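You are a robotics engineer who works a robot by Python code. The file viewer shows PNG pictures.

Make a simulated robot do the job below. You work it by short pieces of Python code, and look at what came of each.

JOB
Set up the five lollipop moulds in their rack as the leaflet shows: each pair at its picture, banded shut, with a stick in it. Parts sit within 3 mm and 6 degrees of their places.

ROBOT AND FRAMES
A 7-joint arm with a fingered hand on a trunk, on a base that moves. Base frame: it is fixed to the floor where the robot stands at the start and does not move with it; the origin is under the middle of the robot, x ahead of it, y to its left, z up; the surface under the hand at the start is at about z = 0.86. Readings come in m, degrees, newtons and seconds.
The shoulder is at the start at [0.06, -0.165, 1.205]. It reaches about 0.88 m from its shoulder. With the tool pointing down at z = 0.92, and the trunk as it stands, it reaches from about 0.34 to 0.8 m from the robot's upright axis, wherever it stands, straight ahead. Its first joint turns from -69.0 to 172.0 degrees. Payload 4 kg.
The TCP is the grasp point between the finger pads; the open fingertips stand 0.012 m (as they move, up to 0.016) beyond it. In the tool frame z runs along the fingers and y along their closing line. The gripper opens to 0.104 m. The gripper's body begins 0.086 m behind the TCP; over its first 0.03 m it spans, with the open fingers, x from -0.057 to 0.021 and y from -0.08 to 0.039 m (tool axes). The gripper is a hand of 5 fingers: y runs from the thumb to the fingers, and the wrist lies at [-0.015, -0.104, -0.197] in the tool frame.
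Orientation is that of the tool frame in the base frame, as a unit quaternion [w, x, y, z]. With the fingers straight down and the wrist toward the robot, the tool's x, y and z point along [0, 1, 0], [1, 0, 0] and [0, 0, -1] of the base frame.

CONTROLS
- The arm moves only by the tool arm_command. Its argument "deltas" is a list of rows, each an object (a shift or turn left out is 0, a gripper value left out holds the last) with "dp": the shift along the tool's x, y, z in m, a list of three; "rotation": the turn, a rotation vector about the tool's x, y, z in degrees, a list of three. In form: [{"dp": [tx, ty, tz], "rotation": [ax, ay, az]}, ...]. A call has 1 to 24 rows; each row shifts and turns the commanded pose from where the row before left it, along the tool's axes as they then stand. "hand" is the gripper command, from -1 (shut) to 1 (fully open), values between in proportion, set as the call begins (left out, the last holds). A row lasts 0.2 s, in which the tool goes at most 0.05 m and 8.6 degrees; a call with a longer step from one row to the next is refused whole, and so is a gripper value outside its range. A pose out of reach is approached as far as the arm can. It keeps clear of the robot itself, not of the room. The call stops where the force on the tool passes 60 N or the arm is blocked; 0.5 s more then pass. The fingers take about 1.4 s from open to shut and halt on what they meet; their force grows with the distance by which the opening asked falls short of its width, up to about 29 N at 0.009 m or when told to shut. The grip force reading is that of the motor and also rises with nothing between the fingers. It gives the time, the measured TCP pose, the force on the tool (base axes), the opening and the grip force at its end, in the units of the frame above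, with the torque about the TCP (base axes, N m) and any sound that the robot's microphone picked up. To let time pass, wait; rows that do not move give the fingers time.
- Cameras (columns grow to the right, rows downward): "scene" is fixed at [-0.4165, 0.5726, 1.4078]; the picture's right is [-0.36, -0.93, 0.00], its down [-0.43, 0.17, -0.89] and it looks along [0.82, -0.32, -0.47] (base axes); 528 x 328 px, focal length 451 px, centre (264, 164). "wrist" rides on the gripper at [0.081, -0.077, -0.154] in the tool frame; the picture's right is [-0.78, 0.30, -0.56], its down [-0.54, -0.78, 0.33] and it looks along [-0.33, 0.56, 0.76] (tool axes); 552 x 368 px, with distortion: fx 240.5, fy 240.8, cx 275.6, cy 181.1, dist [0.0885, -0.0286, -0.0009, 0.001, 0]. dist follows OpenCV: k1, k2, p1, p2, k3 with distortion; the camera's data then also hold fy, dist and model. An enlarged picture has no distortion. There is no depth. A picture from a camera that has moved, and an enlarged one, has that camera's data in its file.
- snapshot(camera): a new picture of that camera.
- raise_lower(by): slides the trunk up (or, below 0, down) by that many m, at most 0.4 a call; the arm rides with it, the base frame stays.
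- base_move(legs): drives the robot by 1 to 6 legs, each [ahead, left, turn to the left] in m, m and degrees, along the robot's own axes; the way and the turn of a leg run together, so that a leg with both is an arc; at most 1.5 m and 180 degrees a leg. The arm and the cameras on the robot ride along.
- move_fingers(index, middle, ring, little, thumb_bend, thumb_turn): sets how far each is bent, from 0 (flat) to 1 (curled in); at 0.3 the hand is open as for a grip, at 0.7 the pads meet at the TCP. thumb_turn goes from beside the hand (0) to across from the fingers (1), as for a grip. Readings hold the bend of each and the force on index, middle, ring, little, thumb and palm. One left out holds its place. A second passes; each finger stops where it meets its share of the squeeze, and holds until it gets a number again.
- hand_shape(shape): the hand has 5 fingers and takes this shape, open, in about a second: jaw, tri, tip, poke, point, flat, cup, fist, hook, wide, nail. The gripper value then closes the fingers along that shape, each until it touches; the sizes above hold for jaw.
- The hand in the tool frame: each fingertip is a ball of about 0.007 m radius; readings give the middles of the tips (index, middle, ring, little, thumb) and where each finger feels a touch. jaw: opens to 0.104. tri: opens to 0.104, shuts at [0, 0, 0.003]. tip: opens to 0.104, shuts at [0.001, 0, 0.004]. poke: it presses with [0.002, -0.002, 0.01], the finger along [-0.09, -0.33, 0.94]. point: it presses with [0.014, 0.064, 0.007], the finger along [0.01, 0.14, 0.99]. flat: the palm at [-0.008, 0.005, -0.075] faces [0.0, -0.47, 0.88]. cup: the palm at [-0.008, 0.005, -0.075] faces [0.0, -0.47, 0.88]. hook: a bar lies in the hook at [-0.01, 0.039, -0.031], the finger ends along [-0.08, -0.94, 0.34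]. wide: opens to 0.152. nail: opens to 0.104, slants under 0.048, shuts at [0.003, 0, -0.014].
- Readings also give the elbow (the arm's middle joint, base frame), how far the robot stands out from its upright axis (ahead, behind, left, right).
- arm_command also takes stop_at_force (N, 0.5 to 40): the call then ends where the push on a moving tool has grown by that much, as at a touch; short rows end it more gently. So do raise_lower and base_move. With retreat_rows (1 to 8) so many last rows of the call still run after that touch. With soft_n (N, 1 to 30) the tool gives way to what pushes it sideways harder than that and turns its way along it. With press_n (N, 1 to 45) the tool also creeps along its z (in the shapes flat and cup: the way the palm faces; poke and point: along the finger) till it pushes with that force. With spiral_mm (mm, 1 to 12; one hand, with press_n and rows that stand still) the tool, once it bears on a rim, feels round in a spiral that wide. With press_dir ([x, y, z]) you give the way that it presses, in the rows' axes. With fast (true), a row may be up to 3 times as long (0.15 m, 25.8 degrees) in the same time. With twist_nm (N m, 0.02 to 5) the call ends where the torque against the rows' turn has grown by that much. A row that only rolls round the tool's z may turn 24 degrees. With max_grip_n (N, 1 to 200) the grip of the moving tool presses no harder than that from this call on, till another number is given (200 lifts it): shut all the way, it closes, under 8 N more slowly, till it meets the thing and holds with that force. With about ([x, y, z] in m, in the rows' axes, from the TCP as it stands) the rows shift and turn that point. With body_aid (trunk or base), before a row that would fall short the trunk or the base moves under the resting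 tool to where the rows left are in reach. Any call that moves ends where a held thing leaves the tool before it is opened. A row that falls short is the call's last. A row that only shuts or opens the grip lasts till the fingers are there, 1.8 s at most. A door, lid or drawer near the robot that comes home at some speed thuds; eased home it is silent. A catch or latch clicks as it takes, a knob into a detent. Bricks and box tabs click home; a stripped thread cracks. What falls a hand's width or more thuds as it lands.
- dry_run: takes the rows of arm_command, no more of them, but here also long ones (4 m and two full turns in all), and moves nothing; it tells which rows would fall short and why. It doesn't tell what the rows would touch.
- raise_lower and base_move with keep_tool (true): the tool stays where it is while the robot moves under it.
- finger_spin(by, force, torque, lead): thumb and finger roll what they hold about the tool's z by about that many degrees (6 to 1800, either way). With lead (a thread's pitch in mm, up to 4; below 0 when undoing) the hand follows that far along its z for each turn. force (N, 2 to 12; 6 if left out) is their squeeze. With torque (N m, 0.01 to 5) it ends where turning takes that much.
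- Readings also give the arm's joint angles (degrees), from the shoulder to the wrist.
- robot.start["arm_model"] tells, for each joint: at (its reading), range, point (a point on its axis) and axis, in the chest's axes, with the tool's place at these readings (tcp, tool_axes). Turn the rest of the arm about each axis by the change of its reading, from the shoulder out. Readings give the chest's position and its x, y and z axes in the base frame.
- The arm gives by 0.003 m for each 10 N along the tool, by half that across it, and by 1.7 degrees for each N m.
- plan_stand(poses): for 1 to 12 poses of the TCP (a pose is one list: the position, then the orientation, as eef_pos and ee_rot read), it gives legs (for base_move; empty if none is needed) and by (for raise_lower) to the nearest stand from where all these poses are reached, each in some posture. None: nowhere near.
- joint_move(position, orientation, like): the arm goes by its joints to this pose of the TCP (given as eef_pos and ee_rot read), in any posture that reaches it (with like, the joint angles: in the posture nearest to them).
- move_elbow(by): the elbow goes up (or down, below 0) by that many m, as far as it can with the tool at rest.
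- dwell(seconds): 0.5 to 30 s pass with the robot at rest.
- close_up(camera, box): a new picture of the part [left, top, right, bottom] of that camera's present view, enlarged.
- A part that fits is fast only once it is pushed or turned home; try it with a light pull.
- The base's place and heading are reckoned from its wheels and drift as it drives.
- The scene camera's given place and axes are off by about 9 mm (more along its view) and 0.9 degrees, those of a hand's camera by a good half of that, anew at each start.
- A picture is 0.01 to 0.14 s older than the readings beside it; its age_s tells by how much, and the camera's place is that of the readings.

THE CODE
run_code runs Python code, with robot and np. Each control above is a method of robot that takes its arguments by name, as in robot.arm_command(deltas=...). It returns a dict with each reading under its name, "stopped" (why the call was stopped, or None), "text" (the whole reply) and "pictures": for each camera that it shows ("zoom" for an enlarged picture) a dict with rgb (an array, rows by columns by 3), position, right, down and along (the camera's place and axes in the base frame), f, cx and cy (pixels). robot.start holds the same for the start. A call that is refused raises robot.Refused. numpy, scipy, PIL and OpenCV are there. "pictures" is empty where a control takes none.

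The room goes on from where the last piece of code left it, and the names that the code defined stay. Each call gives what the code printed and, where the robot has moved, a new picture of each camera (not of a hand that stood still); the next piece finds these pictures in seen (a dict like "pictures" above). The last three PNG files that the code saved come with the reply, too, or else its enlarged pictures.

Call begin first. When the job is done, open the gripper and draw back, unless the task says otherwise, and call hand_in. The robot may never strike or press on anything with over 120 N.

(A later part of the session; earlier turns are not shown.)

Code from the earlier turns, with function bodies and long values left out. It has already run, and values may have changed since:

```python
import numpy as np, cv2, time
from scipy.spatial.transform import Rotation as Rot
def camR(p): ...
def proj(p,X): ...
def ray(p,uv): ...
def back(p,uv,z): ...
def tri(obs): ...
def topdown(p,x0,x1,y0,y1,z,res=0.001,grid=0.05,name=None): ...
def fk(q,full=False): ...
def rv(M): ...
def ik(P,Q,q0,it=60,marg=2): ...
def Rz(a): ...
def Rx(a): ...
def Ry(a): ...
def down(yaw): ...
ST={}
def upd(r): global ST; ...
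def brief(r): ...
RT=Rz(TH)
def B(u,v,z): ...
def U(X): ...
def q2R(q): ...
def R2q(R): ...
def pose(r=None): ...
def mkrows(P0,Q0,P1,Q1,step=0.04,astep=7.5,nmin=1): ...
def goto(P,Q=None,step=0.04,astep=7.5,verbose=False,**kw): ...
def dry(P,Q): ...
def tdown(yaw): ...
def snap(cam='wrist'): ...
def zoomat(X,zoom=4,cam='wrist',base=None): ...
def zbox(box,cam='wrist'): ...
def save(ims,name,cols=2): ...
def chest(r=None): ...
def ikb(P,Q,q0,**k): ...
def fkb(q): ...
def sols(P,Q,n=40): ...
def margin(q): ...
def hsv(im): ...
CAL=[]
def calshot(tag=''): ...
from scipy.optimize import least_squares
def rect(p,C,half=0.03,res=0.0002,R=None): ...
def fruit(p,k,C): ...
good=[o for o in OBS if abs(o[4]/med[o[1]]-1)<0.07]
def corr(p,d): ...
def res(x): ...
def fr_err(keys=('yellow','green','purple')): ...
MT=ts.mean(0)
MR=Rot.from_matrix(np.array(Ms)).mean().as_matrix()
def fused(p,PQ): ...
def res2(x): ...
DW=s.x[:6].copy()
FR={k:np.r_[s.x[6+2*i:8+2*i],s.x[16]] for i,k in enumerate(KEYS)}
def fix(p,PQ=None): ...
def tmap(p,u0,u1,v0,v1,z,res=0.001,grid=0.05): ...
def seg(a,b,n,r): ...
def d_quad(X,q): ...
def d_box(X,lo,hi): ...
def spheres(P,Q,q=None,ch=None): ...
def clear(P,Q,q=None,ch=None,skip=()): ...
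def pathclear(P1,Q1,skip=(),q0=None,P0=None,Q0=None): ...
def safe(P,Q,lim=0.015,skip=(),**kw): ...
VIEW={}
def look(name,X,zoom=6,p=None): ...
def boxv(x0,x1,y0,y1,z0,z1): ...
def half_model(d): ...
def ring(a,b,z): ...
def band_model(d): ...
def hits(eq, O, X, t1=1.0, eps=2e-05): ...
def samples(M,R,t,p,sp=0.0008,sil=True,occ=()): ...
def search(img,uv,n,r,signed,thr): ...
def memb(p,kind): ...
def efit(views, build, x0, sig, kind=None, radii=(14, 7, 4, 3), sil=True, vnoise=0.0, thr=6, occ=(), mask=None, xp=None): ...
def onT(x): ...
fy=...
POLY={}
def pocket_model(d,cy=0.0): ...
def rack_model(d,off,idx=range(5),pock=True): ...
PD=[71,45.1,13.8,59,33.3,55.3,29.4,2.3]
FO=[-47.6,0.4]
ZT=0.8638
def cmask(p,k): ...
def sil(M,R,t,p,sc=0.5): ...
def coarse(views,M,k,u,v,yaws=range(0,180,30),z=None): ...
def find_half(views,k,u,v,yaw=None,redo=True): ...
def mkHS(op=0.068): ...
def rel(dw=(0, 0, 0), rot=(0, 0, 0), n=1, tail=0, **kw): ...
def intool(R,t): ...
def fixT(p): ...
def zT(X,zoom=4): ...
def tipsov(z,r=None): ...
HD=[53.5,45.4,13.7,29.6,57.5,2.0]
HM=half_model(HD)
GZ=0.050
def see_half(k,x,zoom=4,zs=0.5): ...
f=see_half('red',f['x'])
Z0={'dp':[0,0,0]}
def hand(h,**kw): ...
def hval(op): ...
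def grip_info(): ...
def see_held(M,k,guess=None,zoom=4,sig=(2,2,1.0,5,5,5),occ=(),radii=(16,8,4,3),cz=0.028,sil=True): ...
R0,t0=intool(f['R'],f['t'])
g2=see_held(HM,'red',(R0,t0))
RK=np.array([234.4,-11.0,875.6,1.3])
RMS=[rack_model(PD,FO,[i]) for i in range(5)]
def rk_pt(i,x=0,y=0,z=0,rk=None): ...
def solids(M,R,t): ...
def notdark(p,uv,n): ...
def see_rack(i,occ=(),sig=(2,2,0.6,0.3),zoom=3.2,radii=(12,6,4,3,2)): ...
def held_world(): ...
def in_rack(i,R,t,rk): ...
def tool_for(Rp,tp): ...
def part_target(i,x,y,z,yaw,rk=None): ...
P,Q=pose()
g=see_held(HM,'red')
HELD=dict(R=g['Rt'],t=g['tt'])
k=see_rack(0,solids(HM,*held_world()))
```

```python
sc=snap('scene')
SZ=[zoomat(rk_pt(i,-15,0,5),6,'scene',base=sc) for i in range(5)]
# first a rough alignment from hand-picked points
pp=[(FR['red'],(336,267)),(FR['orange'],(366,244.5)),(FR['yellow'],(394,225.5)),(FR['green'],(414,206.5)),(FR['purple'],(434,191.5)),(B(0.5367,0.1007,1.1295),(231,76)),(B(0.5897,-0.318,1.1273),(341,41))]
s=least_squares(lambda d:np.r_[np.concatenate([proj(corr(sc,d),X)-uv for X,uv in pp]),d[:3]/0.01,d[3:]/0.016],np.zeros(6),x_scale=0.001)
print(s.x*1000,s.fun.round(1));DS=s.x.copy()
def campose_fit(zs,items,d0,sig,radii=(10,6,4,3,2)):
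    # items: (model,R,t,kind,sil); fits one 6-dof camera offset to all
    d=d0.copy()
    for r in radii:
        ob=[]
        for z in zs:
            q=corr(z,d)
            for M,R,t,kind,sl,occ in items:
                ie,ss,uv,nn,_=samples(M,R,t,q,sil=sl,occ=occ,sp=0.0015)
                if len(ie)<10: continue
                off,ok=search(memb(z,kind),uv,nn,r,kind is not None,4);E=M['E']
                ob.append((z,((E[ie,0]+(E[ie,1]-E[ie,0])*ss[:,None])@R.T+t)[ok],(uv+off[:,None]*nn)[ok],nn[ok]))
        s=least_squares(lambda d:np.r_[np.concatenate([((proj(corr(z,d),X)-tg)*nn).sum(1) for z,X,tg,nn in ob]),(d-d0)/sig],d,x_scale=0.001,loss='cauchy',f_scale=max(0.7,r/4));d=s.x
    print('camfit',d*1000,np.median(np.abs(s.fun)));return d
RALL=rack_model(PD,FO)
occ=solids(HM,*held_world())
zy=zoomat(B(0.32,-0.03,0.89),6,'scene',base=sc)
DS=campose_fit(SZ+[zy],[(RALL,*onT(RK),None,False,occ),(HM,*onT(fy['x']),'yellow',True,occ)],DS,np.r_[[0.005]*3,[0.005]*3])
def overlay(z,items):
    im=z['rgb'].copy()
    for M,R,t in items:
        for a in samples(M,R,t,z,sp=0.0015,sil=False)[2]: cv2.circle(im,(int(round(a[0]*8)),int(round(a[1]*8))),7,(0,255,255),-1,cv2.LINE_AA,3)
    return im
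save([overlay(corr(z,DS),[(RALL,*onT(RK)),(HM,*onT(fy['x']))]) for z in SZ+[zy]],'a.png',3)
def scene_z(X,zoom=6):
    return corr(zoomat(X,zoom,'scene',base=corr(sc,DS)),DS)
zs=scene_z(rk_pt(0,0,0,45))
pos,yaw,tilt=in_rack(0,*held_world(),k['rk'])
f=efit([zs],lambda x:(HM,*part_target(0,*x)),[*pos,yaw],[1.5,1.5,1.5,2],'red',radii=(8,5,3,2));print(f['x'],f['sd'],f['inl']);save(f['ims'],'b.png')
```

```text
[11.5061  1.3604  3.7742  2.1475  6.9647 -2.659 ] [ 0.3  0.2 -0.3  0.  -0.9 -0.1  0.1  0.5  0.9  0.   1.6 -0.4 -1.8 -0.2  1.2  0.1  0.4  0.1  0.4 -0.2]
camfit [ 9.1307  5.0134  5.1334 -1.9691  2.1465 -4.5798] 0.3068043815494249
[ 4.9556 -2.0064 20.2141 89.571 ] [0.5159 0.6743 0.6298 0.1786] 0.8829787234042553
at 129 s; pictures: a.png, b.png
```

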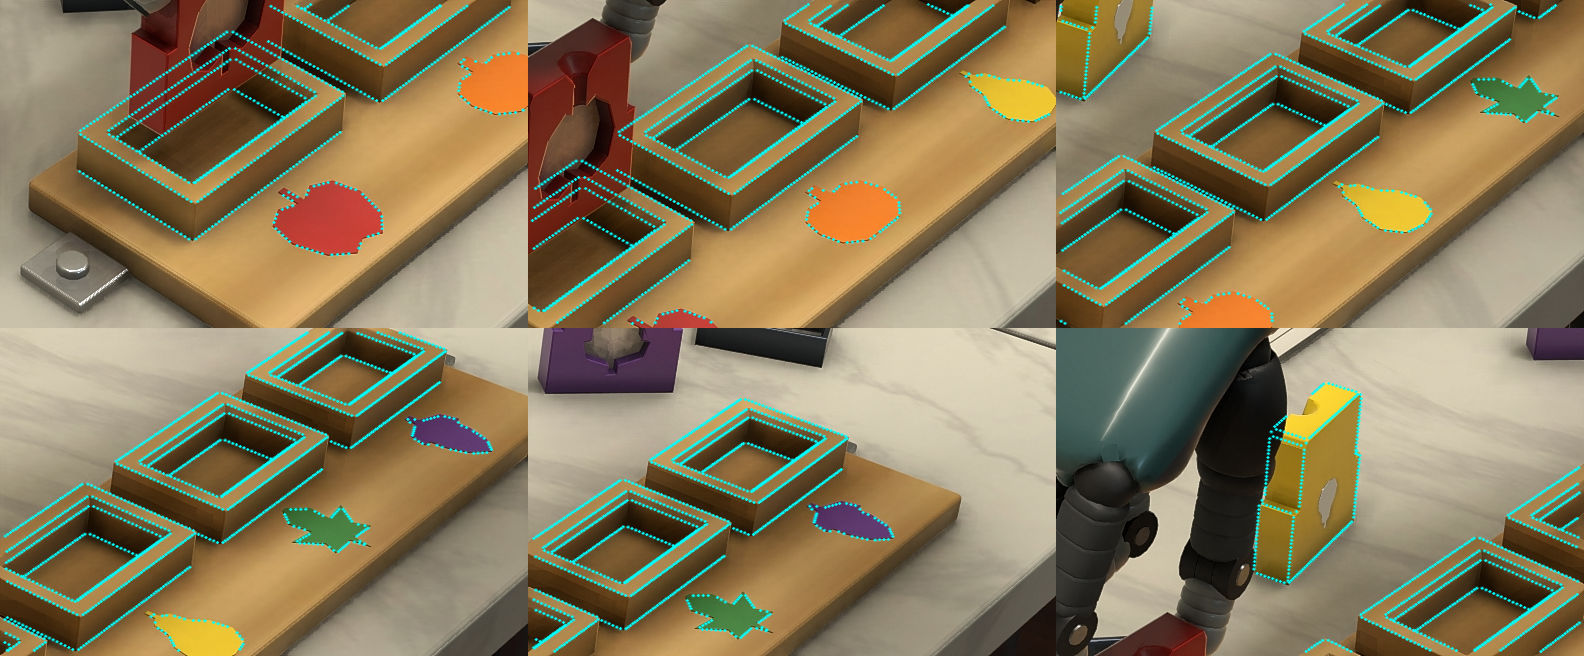

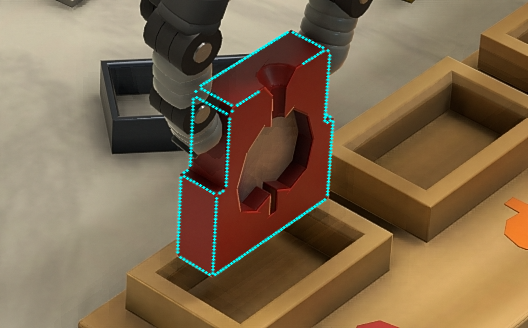

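```python
OFF=np.zeros(3)
def B(u,v,z): return RT@np.array([u,v,z],float)+OFF
def U(X): return (np.asarray(X)-OFF)@RT
def tdown(yaw): return RT@down(yaw)
_s=corr(sc,DS);SCT=(U(_s['position']),camR(_s)@RT)     # scene camera in the table frame
def fixS(p):
    q=dict(p);q['position']=B(*SCT[0]);q['right'],q['down'],q['along']=SCT[1]@RT.T;return q
def scene_z(X,zoom=6): return fixS(zoomat(X,zoom,'scene',base=fixS(sc)))
def toroom(z,rk):
    R1,t1=onT(rk);R0,t0=onT(RK);D=R0@R1.T;q=dict(z);q['position']=t0+D@(z['position']-t1);q['right'],q['down'],q['along']=camR(z)@D.T;return q
def rpose(i,x):
    R,t=part_target(i,*x[:4]);Rr=onT(RK)[0]
    return Rr@Ry(x[4])@Rx(-x[5])@Rr.T@R,t      # x[4], x[5]: lean of the top toward +x, +y of the rack
PLACED=[]   # (model,pocket,x6,colour)
def placed_solids(): return [s for M,i,x,k in PLACED for s in solids(M,*rpose(i,x))]
def goto(P,Q=None,step=0.04,astep=7.5,verbose=False,**kw):
    P0,Q0=pose();Q=Q0 if Q is None else Q;P=np.asarray(P,float)
    rows=mkrows(P0,Q0,P,Q,step,astep)
    for i in range(0,len(rows),24):
        r=upd(robot.arm_command(deltas=rows[i:i+24],**kw))
        if r['stopped']: print('STOPPED',r['stopped']);break
    p,q=pose();e=(p-P)*1000;a=np.degrees(np.linalg.norm(rv(q.T@Q)))
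    if verbose or np.linalg.norm(e)>4 or a>1.5: print('at',U(p),'err mm',(e@RT).round(1),'deg %.2f'%a,'F',r['ft_force'],'q',r['joint angles'])
    return r
def measure(i,M,kind,scene=True,cz=0.028):
    global HELD
    g=see_held(M,kind,cz=cz);HELD=dict(R=g['Rt'],t=g['tt'])
    k=see_rack(i,solids(M,*held_world())+placed_solids())
    pos,yaw,tilt=in_rack(i,*held_world(),k['rk']);x=np.r_[pos,yaw,tilt];ims=g['ims']+k['ims']
    if scene:
        zs=scene_z(rk_pt(i,0,0,pos[2]+22))
        f=efit([toroom(g['z'],k['rk']),zs],lambda x:(M,*rpose(i,x)),x,[1.5,1.5,1.5,2,2,2],kind,radii=(5,3,2),vnoise=0.0002,occ=placed_solids())
        print(' wrist only',x.round(2),'both',f['x'].round(2),'inl %.2f'%f['inl']);x=f['x'];ims=f['ims']+k['ims']
    else: print(' wrist only',x.round(2))
    return x,ims
def nudge(i,x,xt,step=0.004,**kw):
    # move the held part from its measured rack pose x to xt
    R0,t0=rpose(i,x);R1,t1=rpose(i,xt);D=R1@R0.T;P,Q=pose();foot=P+Q@HELD['t']
    return goto(foot+(t1-t0)+D@(P-foot),D@Q,step=step,**kw)
x,ims=measure(0,HM,'red')
nudge(0,x,[6.5,0,17,90,0,0])
x,ims=measure(0,HM,'red');save(ims,'a.png')
```

```text
held: change [ 0.02 -0.05 -0.04 -0.07 -0.02 -0.03] sd [0.2  0.26 0.34 0.27 0.13 0.16] foot in tool [ 0.8 -0.2 50.7] inl 0.84
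 rack off [ 1.01  0.18 -0.72  0.06] inl 0.90 med 0.25
 wrist only [ 3.72 -0.05 21.19 89.02  0.26  0.  ] both [ 3.73 -0.23 21.55 89.29  0.12 -0.3 ] inl 0.85
 held: change [-0.   -0.01 -0.01 -0.02 -0.29 -0.05] sd [0.2  0.26 0.34 0.27 0.13 0.16] foot in tool [ 0.6 -0.2 50.7] inl 0.84
 rack off [ 0.03 -0.12 -0.85 -0.01] inl 0.91 med 0.27
 wrist only [ 6.8   0.96 17.73 89.58  0.09 -0.04] both [ 6.71  0.76 17.98 89.82 -0.02 -0.3 ] inl 0.86
at 129 s; pictures: scene, wrist, a.png
```

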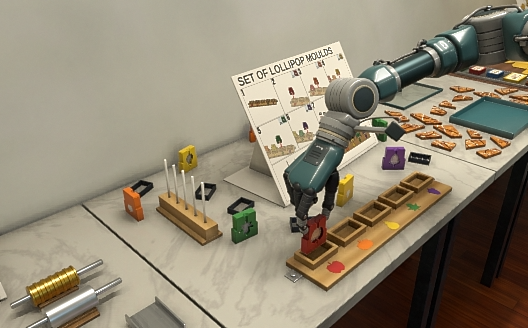

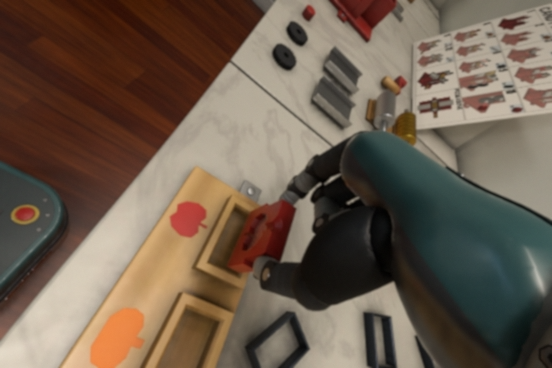

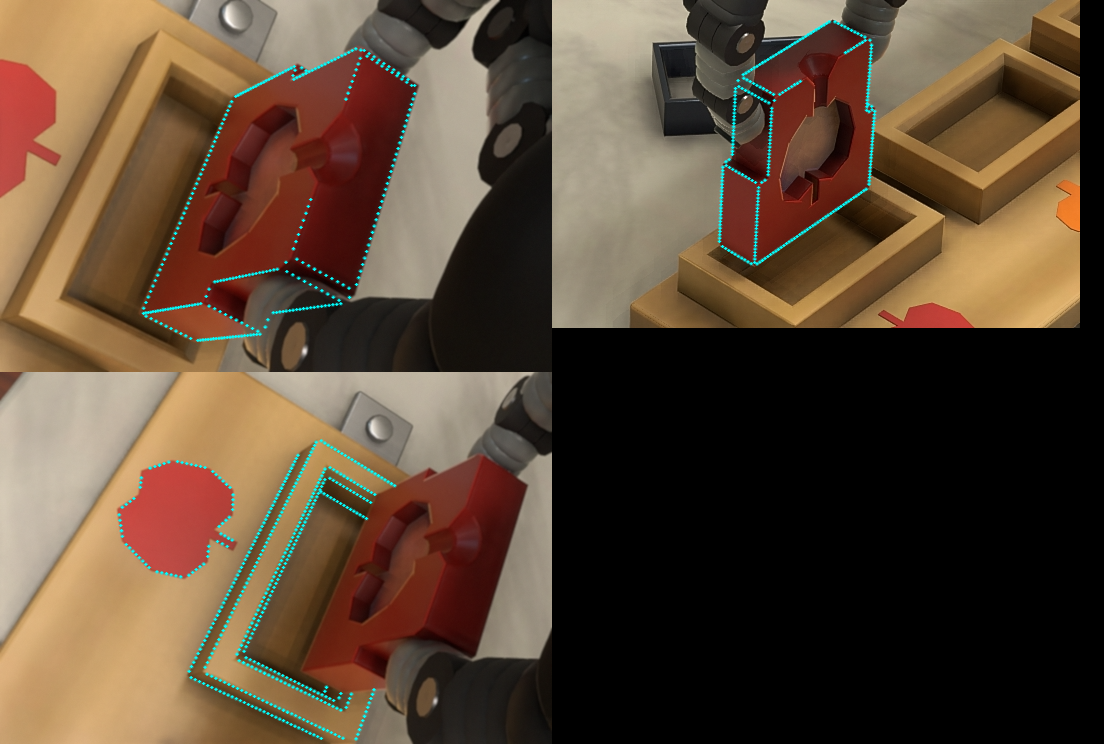

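```python
def measure(i,M,kind,scene=True,cz=0.028):
    global HELD
    ro=solids(RMS[i],*onT(RK))
    g=see_held(M,kind,cz=cz,occ=ro+placed_solids());HELD=dict(R=g['Rt'],t=g['tt'])
    k=see_rack(i,solids(M,*held_world())+placed_solids())
    pos,yaw,tilt=in_rack(i,*held_world(),k['rk']);x=np.r_[pos,yaw,tilt];ims=g['ims']+k['ims']
    if scene:
        zs=scene_z(rk_pt(i,0,0,pos[2]+22))
        f=efit([toroom(g['z'],k['rk']),zs],lambda x:(M,*rpose(i,x)),x,[1.5,1.5,1.5,2,2,2],kind,radii=(5,3,2),vnoise=0.0002,occ=ro+placed_solids())
        print(' wrist only',x.round(2),'both',f['x'].round(2),'inl %.2f'%f['inl']);x=f['x'];ims=f['ims']+k['ims']
    else: print(' wrist only',x.round(2))
    return x,ims
nudge(0,x,[6.7,0,6,90,0,0],step=0.002,stop_at_force=3);brief(ST)
x,ims=measure(0,HM,'red')
if x[2]<8:
    nudge(0,x,[7.6,0,-0.8,90,0,0],step=0.0015,stop_at_force=2.5);brief(ST)
    x,ims=measure(0,HM,'red')
save(ims,'a.png')
```

```text
stopped None | pos [0.1591, 0.2456, 0.9321] rot [-0.001, -0.206, 0.979, -0.003] F [0.4, 0.1, -0.3] open 0.0394 grip 12.1 t 131.0
 held: change [ 0.04 -0.07 -0.1  -0.13  0.02 -0.04] sd [0.21 0.27 0.36 0.29 0.13 0.17] foot in tool [ 0.6 -0.2 50.6] inl 0.82
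 rack off [ 1.13 -1.46  0.03  0.03] inl 0.90 med 0.29
 wrist only [ 7.29 -0.01  5.84 90.16 -0.2   0.01] both [ 7.18 -0.23  6.16 90.33 -0.33 -0.19] inl 0.84
stopped None | pos [0.1575, 0.2459, 0.9254] rot [-0.004, -0.201, 0.98, -0.005] F [-0.3, -1.1, 0.1] open 0.0396 grip 12.3 t 132.3
 held: change [-0.    0.09  0.01  0.06  0.13  0.08] sd [0.22 0.28 0.38 0.29 0.13 0.17] foot in tool [ 0.8 -0.1 50.6] inl 0.82
 rack off [-0.46 -0.59 -0.47 -0.05] inl 0.89 med 0.28
 wrist only [ 7.05 -0.1  -0.35 89.58  0.31  0.22] both [ 6.95 -0.36  0.07 89.77  0.14  0.04] inl 0.83
at 132 s; pictures: scene, wrist, a.png
```

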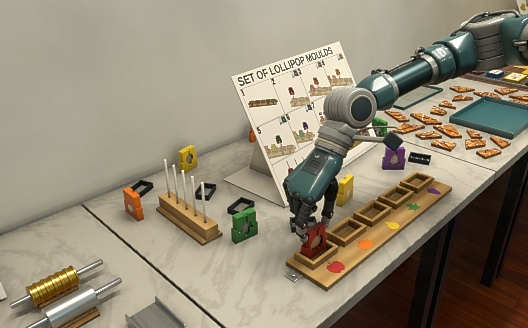

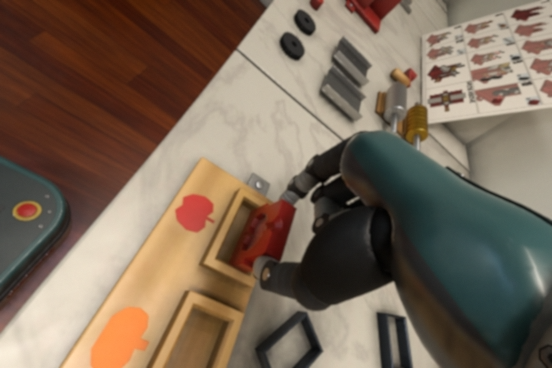

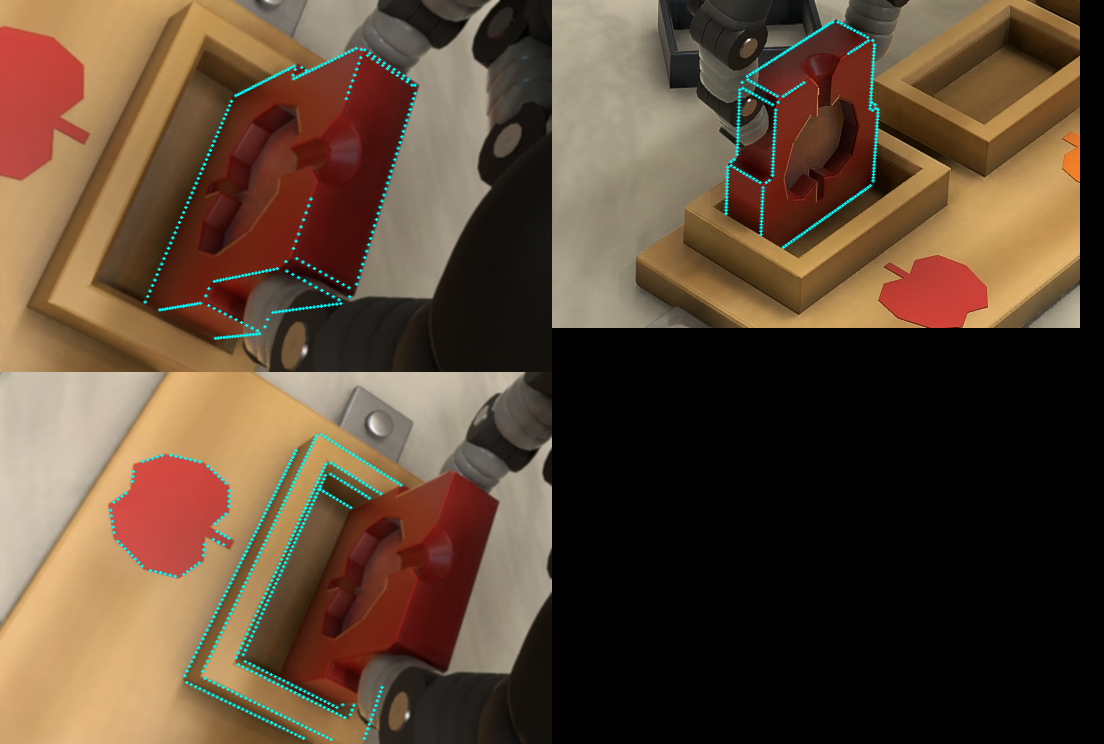

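```python
def mF(): return np.array(ST.get('mean force',ST['ft_force']))@RT
def relT(du,dv,dz,n=1,tail=3,**kw):
    r=rel(RT@np.array([du,dv,dz])/1000,n=n,tail=tail,**kw);print('  moved',(du,dv,dz),'F(table)',mF().round(2),'ff',ST['finger forces']);return r
relT(0.6,0,0);relT(0,0,-0.7)
hand(hval(0.056));grip_info()
hand(hval(0.066));
rel([0,0,0.035],n=4)
def check_placed(i,M,kind,x0,scene=True,occ=None):
    occ=placed_solids() if occ is None else occ
    ro=solids(RMS[i],*onT(RK))
    k=see_rack(i,solids(M,*rpose(i,x0))+placed_solids())
    vs=[toroom(zT(rk_pt(i,x0[0],0,x0[2]+(30 if M is HM else 6)),4),k['rk'])]
    if scene: vs.append(scene_z(rk_pt(i,0,0,30)))
    f=efit(vs,lambda x:(M,*rpose(i,x)),x0,[1.5,1.5,1,2,2,2],kind,radii=(8,5,3,2),vnoise=0.0002,occ=ro+occ)
    print(' placed',f['x'].round(2),'inl %.2f'%f['inl']);return f
f=check_placed(0,HM,'red',[7.5,0,0,90,0,0]);save(f['ims'],'a.png')
```

```text
moved (0.6, 0, 0) F(table) [-0.48  0.11  0.8 ] ff [11.6, 0.1, 0.0, 0.0, 11.4, 0.0]
  moved (0, 0, -0.7) F(table) [-0.38  0.25  2.91] ff [11.8, 0.0, 0.0, 0.0, 11.4, 0.1]
 open 0.0568 grip 0.0 ff [0.0, 0.0, 0.1, 0.0, 0.0, 0.1] tips [[-0.3, 34.5, 4.0], [-8.6, -4.5, -47.4], [1.4, -36.4, 2.4]] F [0.5, 0.4, -0.2]
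 rack off [-0.73  0.87 -1.04 -0.02] inl 0.90 med 0.23
 placed [ 7.13 -0.35 -0.27 89.77 -0.26 -0.08] inl 0.99
at 137 s; pictures: scene, wrist, a.png
```

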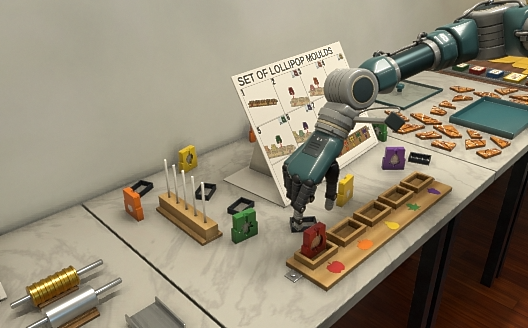

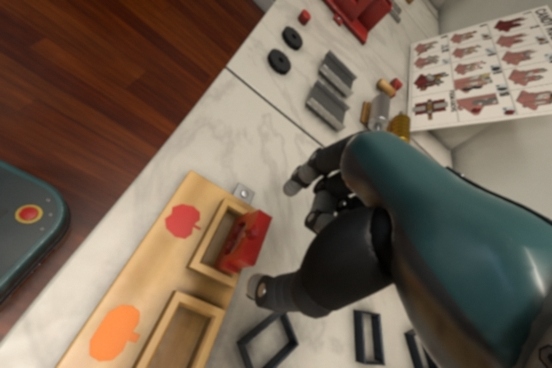

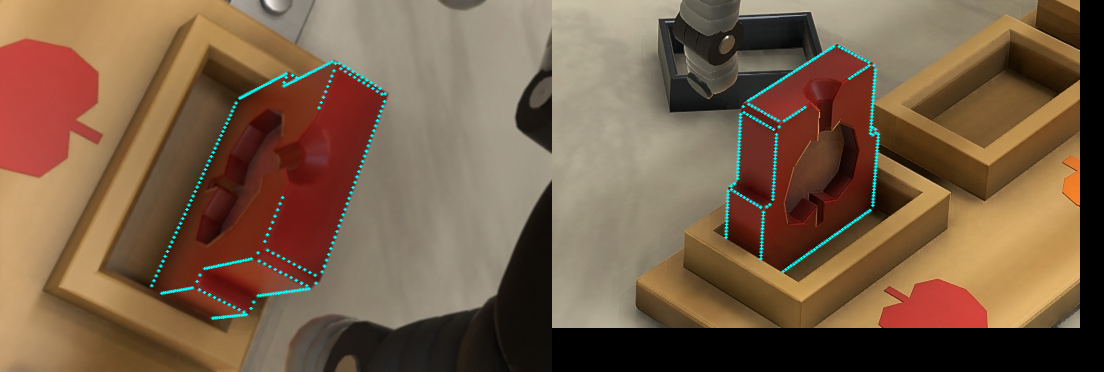

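```python
PLACED.append((HM,0,f['x'].copy(),'red'))
safe(B(0.24,0.1,1.1),tdown(60))
s_=fixS(sc)
for uv in [(432,250),(445,250),(418,327),(431,327),(492,230),(503,230),(487,280)]:
    d=ray(s_,uv)@RT;o=U(s_['position']);print(uv,(o+d*(0.16-o[0])/d[0]).round(3),(o+d*(0-o[2])/d[2]).round(3))
def cam_tool(C,X,roll):
    a=(X-C)/np.linalg.norm(X-C)
    # aim the clear left part of the picture at X
    r0=np.cross(a,[0,0,1.]) if abs(a[2])<0.98 else np.cross(a,RT[:,0]);r0/=np.linalg.norm(r0);d0=np.cross(a,r0)
    Rc=Ry(22).T@Rz(roll)@np.array([r0,d0,a]) if False else Ry(-22)@Rz(roll)@np.array([r0,d0,a])
    Q=Rc.T@MR;return C-Q@MT,Q
def stand(u,v,h,z):
    return B(u,v,z)+RT@Rz(h)@[0.008,0,0],RT@Rz(h)
def ikc(P,Q,q0,ch,**k): return ik(ch[1].T@(P-ch[0]),ch[1].T@Q,q0,**k)
print(U(np.r_[ST['robot x, y, heading'][:2],0]),U(ST['chest position']))
X=B(0.66,-0.1,0.87)
for nm,ch in [('here',chest()),('u=-0.11',stand(-0.115,0.083,0,1.33)),('u=0',stand(-0.02,0.05,0,1.35))]:
  for C in [(0.6,-0.1,1.35),(0.62,0.05,1.3),(0.58,0.2,1.25),(0.62,-0.3,1.3)]:
    o=[]
    for roll in range(0,360,20):
        P,Q=cam_tool(B(*C),X,roll);q,ok=ikc(P,Q,ST['joint angles'],ch)
        if ok:
            c=min(clear(P,Q,q,ch).values())
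            if c>0.02:o.append((roll,c,round(margin(q))))
    print(nm,C,o)
```

```text
(432, 250) [ 0.16  -0.163  0.746] [ 0.543 -1.123  0.   ]
(445, 250) [ 0.16  -0.24   0.704] [ 0.5   -1.169  0.   ]
(418, 327) [ 0.16  -0.177  0.491] [ 0.341 -0.638  0.   ]
(431, 327) [ 0.16  -0.266  0.424] [ 0.306 -0.675  0.   ]
(492, 230) [ 0.16  -0.571  0.598] [ 0.41  -1.501  0.   ]
(503, 230) [ 0.16  -0.687  0.54 ] [ 0.371 -1.542  0.   ]
(487, 280) [ 0.16  -0.671  0.34 ] [ 0.268 -1.104  0.   ]
[-0.2086  0.0836  0.    ] [-0.2023  0.0796  1.2816]
here (0.6, -0.1, 1.35) []
here (0.62, 0.05, 1.3) []
here (0.58, 0.2, 1.25) []
here (0.62, -0.3, 1.3) []
u=-0.11 (0.6, -0.1, 1.35) [(0, 0.042, 39), (20, 0.037, 41)]
u=-0.11 (0.62, 0.05, 1.3) [(80, 0.022, 30)]
u=-0.11 (0.58, 0.2, 1.25) [(100, 0.026, 18)]
u=-0.11 (0.62, -0.3, 1.3) []
u=0 (0.6, -0.1, 1.35) [(0, 0.042, 36), (20, 0.037, 41), (200, 0.033, 20)]
u=0 (0.62, 0.05, 1.3) [(80, 0.022, 24)]
u=0 (0.58, 0.2, 1.25) [(100, 0.026, 16)]
u=0 (0.62, -0.3, 1.3) []
at 139 s; pictures: scene, wrist
```

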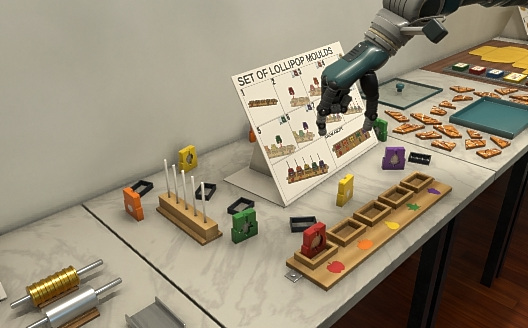

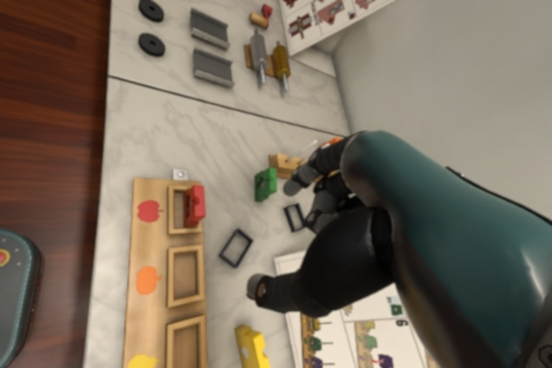

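```python
safe(B(0.24,-0.05,1.2),tdown(20))
r=upd(robot.raise_lower(by=0.05))
r=upd(robot.base_move(legs=[[0.092,0,0]]));brief(r);print(r['robot x, y, heading'],U(r['chest position']))
for roll in [0,20]:
    P,Q=cam_tool(B(0.6,-0.1,1.35),X,roll);print(U(P),RT.T@Q,pathclear(P,Q),sep='\n')
    cam=corr(dict(CAL[0]['full'],position=P+Q@MT,right=(MR@Q.T)[0],down=(MR@Q.T)[1],along=(MR@Q.T)[2]),DW)
    print(proj(cam,np.array([B(0.66,v,0.87) for v in(0.1,-0.1,-0.35)])))
```

```text
stopped None | pos [0.3268, 0.0755, 1.2497] rot [-0.001, 0.408, 0.913, 0.001] F [-0.7, 0.1, -0.4] open 0.0661 grip 0.1 t 143.6
[-0.1376, 0.029, 21.8] [-0.1107  0.0778  1.3273]
[ 0.5867 -0.1704  1.1731]
[[ 0.528   0.8213 -0.216 ]
 [ 0.8449 -0.4824  0.2313]
 [ 0.0858 -0.3047 -0.9486]]
({'leaflet': 0.032, 'wall': 0.07, 'sticks': 0.366}, True, array([100.0111,  35.7648, -98.3284,  56.5472,  85.5662, -77.0312,  54.1507]))
[[ 24.9419 182.3716]
 [177.4741 182.4947]
 [299.5669 182.5191]]
[ 0.6127 -0.1782  1.1763]
[[ 0.2093  0.9385 -0.2747]
 [ 0.9768 -0.1875  0.1038]
 [ 0.0459 -0.29   -0.9559]]
({'leaflet': 0.042, 'wall': 0.037, 'sticks': 0.366}, True, array([ 98.4806,  29.2166, -96.6737,  40.7707,  90.9003, -74.5154,  24.2965]))
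[[ 36.0707 135.8919]
 [177.4741 182.4947]
 [293.4863 221.4436]]
at 144 s; pictures: scene, wrist
```

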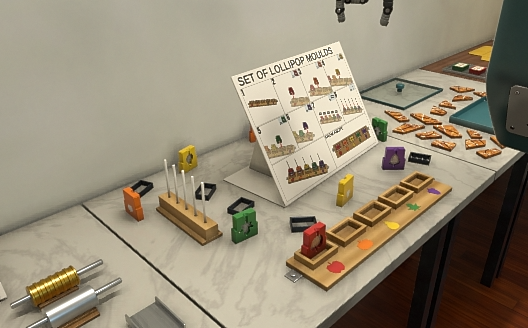

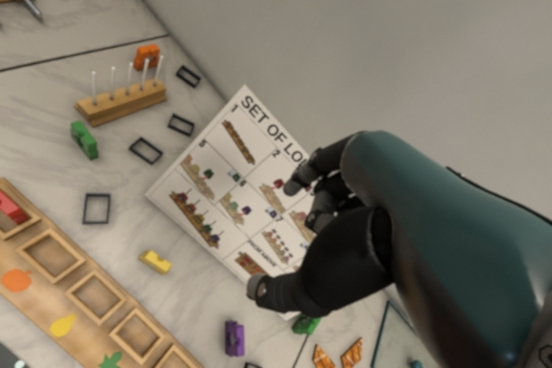

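```python
P,Q=cam_tool(B(0.6,-0.1,1.38),X,0)
safe(P,Q,verbose=True)
p=fix(snap());PB1=p
save([tmap(p,0.45,0.8,-0.5,0.4,ZT,0.0008)],'a.png')
zs=[fix(zbox([0,110,170,225])),fix(zbox([140,110,310,225]))];save(zs,'b.png')
```

```text
at [ 0.5877 -0.1698  1.2034] err mm [2.2 0.6 0.2] deg 0.36 F [0.3, -0.5, -0.5] q [102.8, 35.7, -97.1, 56.6, 85.9, -80.7, 53.5]
at 146 s; pictures: scene, wrist, a.png, b.png
```

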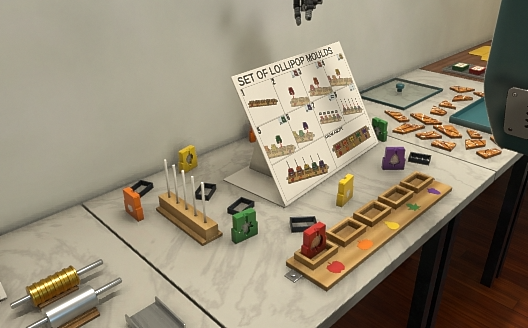

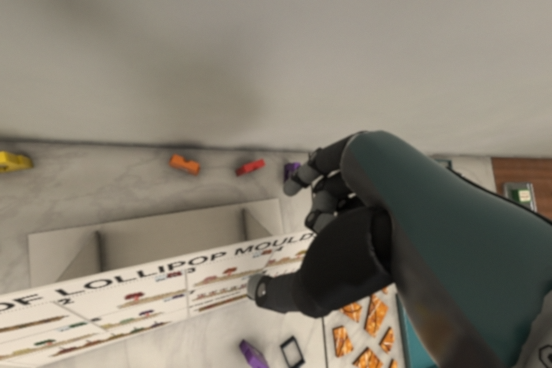

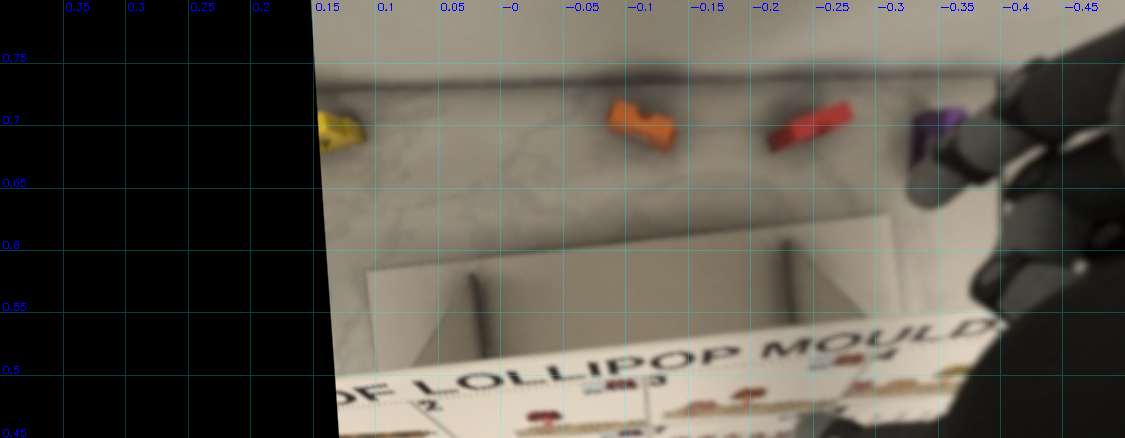

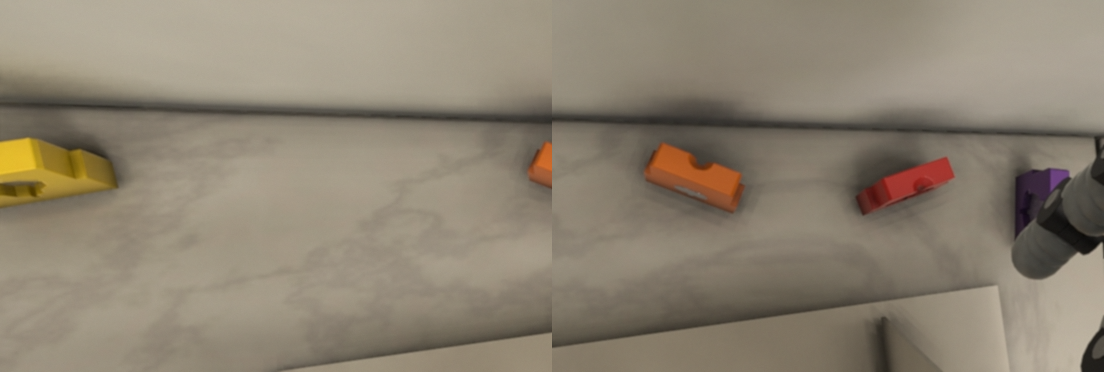

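```python
PB=[PB1]
def lookfar():
    p=fix(snap());PB.append(p)
    look('fo',B(0.695,-0.113,0.895),6,p);look('frd',B(0.695,-0.24,0.895),6,p);look('fp',B(0.685,-0.335,0.895),6,p)
lookfar()
for C,Xt in [((0.6,-0.22,1.37),(0.66,-0.25,0.87)),((0.57,-0.33,1.37),(0.66,-0.3,0.87)),((0.6,-0.0,1.37),(0.66,-0.08,0.87))]:
    P,Q=cam_tool(B(*C),B(*Xt),0)
    try: safe(P,Q,lim=0.03,verbose=True);lookfar()
    except RuntimeError as e: print(e)
save(VIEW['fo']+VIEW['frd']+VIEW['fp'],'a.png',len(VIEW['fo']));save([cv2.resize(p['rgb'],None,fx=1.5,fy=1.5) for p in PB[1:]],'b.png')
```

```text
at [ 0.5836 -0.303   1.1987] err mm [-2.2 -2.1  1. ] deg 0.48 F [0.2, 0.8, 0.1] q [100.7, 40.7, -95.1, 44.2, 83.8, -79.2, 36.2]
at [ 0.5665 -0.3883  1.1889] err mm [0.3 1.4 0.2] deg 0.25 F [-0.2, -0.3, 0.7] q [100.3, 45.3, -95.2, 32.6, 94.1, -75.1, 20.2]
at [ 0.5853 -0.0962  1.207 ] err mm [-0.3  1.3  0.5] deg 0.12 F [-0.1, 0.2, -0.6] q [105.1, 26.4, -101.7, 59.6, 81.3, -84.5, 63.8]
at 153 s; pictures: scene, wrist, b.png
```

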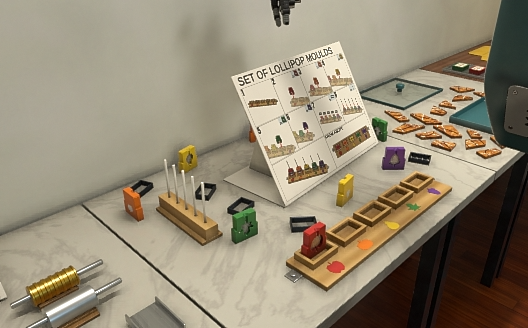

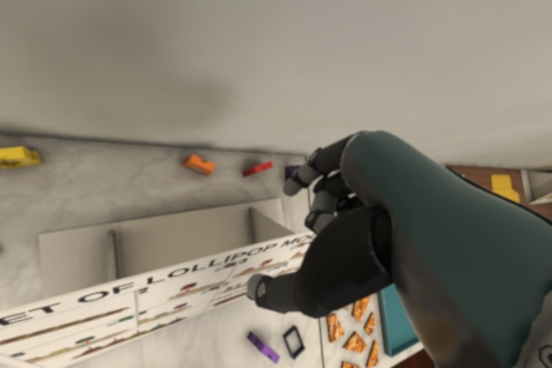

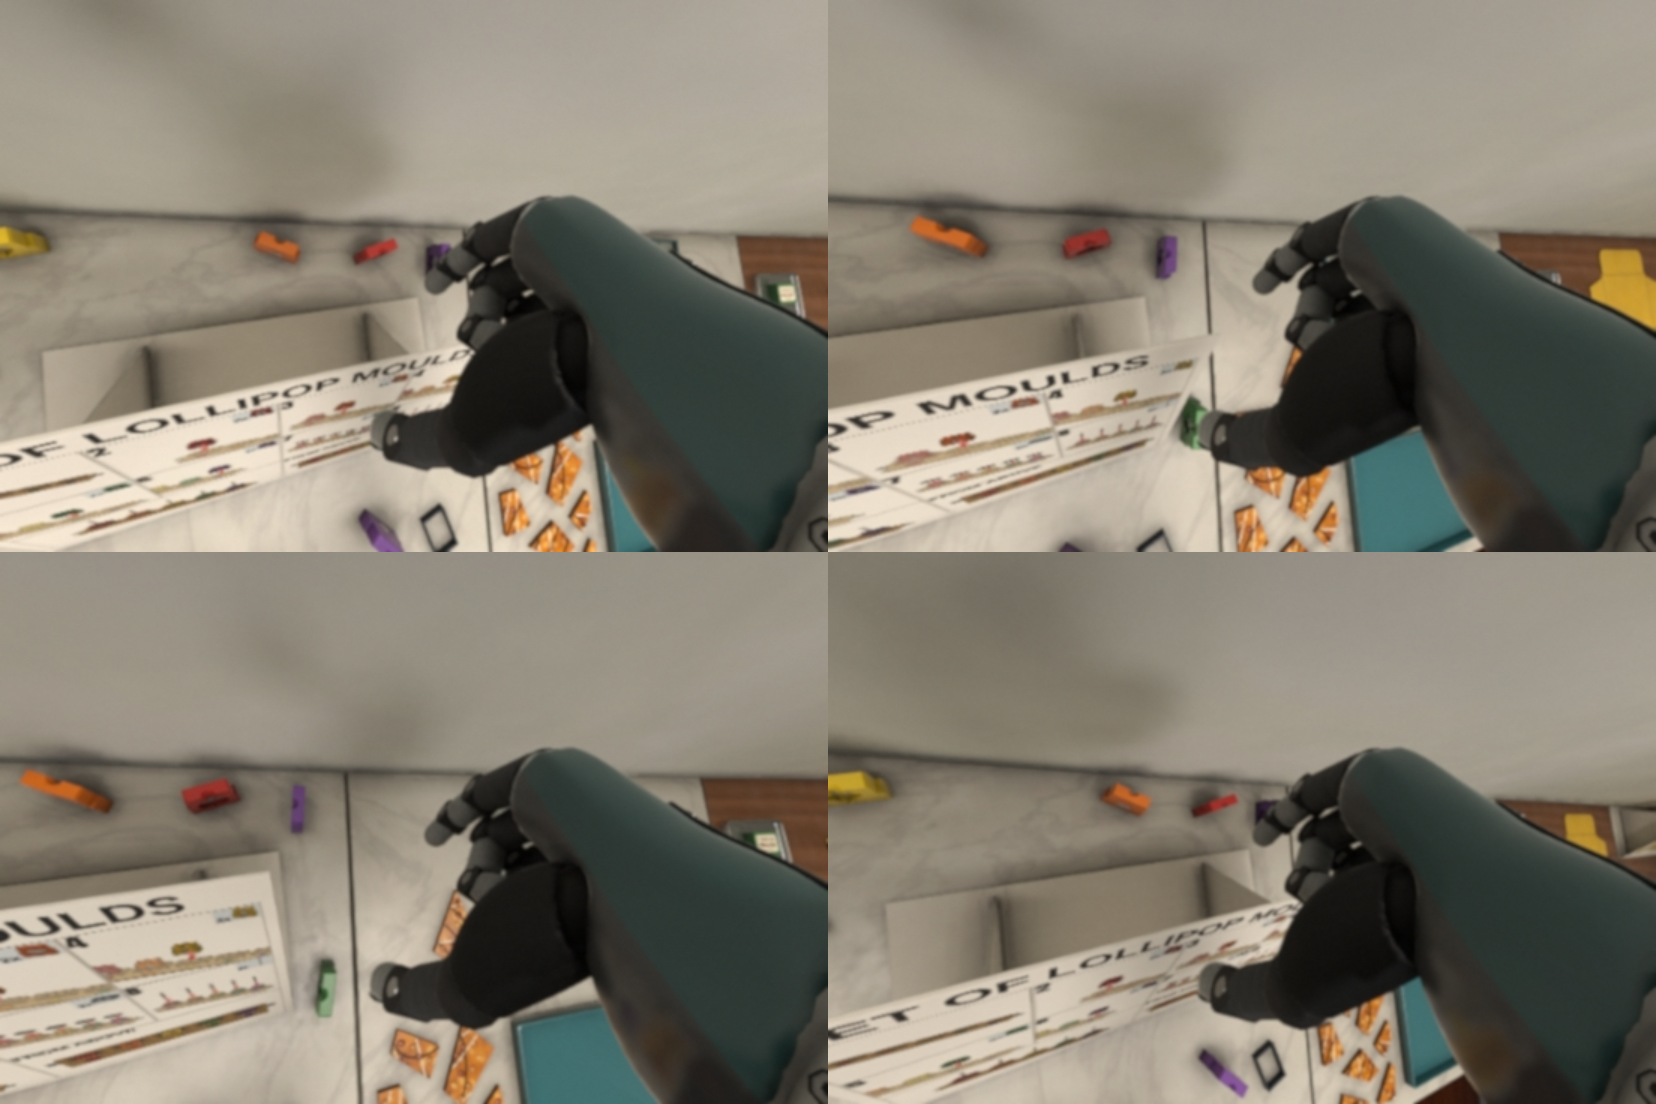

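```python
fo=find_half(VIEW['fo'],'orange',695,-113);frd=find_half(VIEW['frd'],'red',695,-240);fp=find_half(VIEW['fp'][1:3],'purple',685,-335)
def crop(im,f,p,s=90):
    uv=proj(p,f['t']+[0,0,0.03]).astype(int);return cv2.resize(cv2.getRectSubPix(im,(2*s,2*s),tuple(map(float,uv))),None,fx=2,fy=2)
save([crop(i,fo,p) for i,p in zip(fo['ims'],VIEW['fo'])]+[crop(i,frd,p) for i,p in zip(frd['ims'],VIEW['frd'])]+[crop(i,fp,p) for i,p in zip(fp['ims'],VIEW['fp'][1:3])],'a.png',4)
print('TR',[U(tri([(PB[2],((1215-828)/1.5,333/1.5)),(PB[3],(271/1.5,(872-552)/1.5))])[0])])
for j,(a,b) in {1:((0,440),(470,347)),2:((0,412),(387,333)),4:((0,1021-552),(465,903-552))}.items():
    print(j,U(back(PB[j],np.array(a)/1.5,1.129)),U(back(PB[j],np.array(b)/1.5,1.129)))
save([tmap(PB[3],0.55,0.8,-0.5,0.0,ZT,0.0005),tmap(PB[4],0.55,0.8,-0.3,0.2,ZT,0.0005)],'b.png',1)
```

```text
orange half [ 691.72 -113.55  864.09   69.27] iou 0.79 inl 0.91 med 0.46
red half [ 691.31 -241.16  862.65  110.12] iou 0.91 inl 0.92 med 0.37
purple half [ 676.99 -336.52  863.3    -3.61] iou 0.87 inl 1.00 med 0.26
TR [array([ 0.5857, -0.3172,  1.1179])]
1 [0.5532 0.0112 1.129 ] [ 0.576  -0.2442  1.129 ]
2 [ 0.5653 -0.1299  1.129 ] [ 0.5861 -0.3129  1.129 ]
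4 [0.5449 0.0645 1.129 ] [ 0.5695 -0.1879  1.129 ]
at 153 s; pictures: a.png, b.png
```

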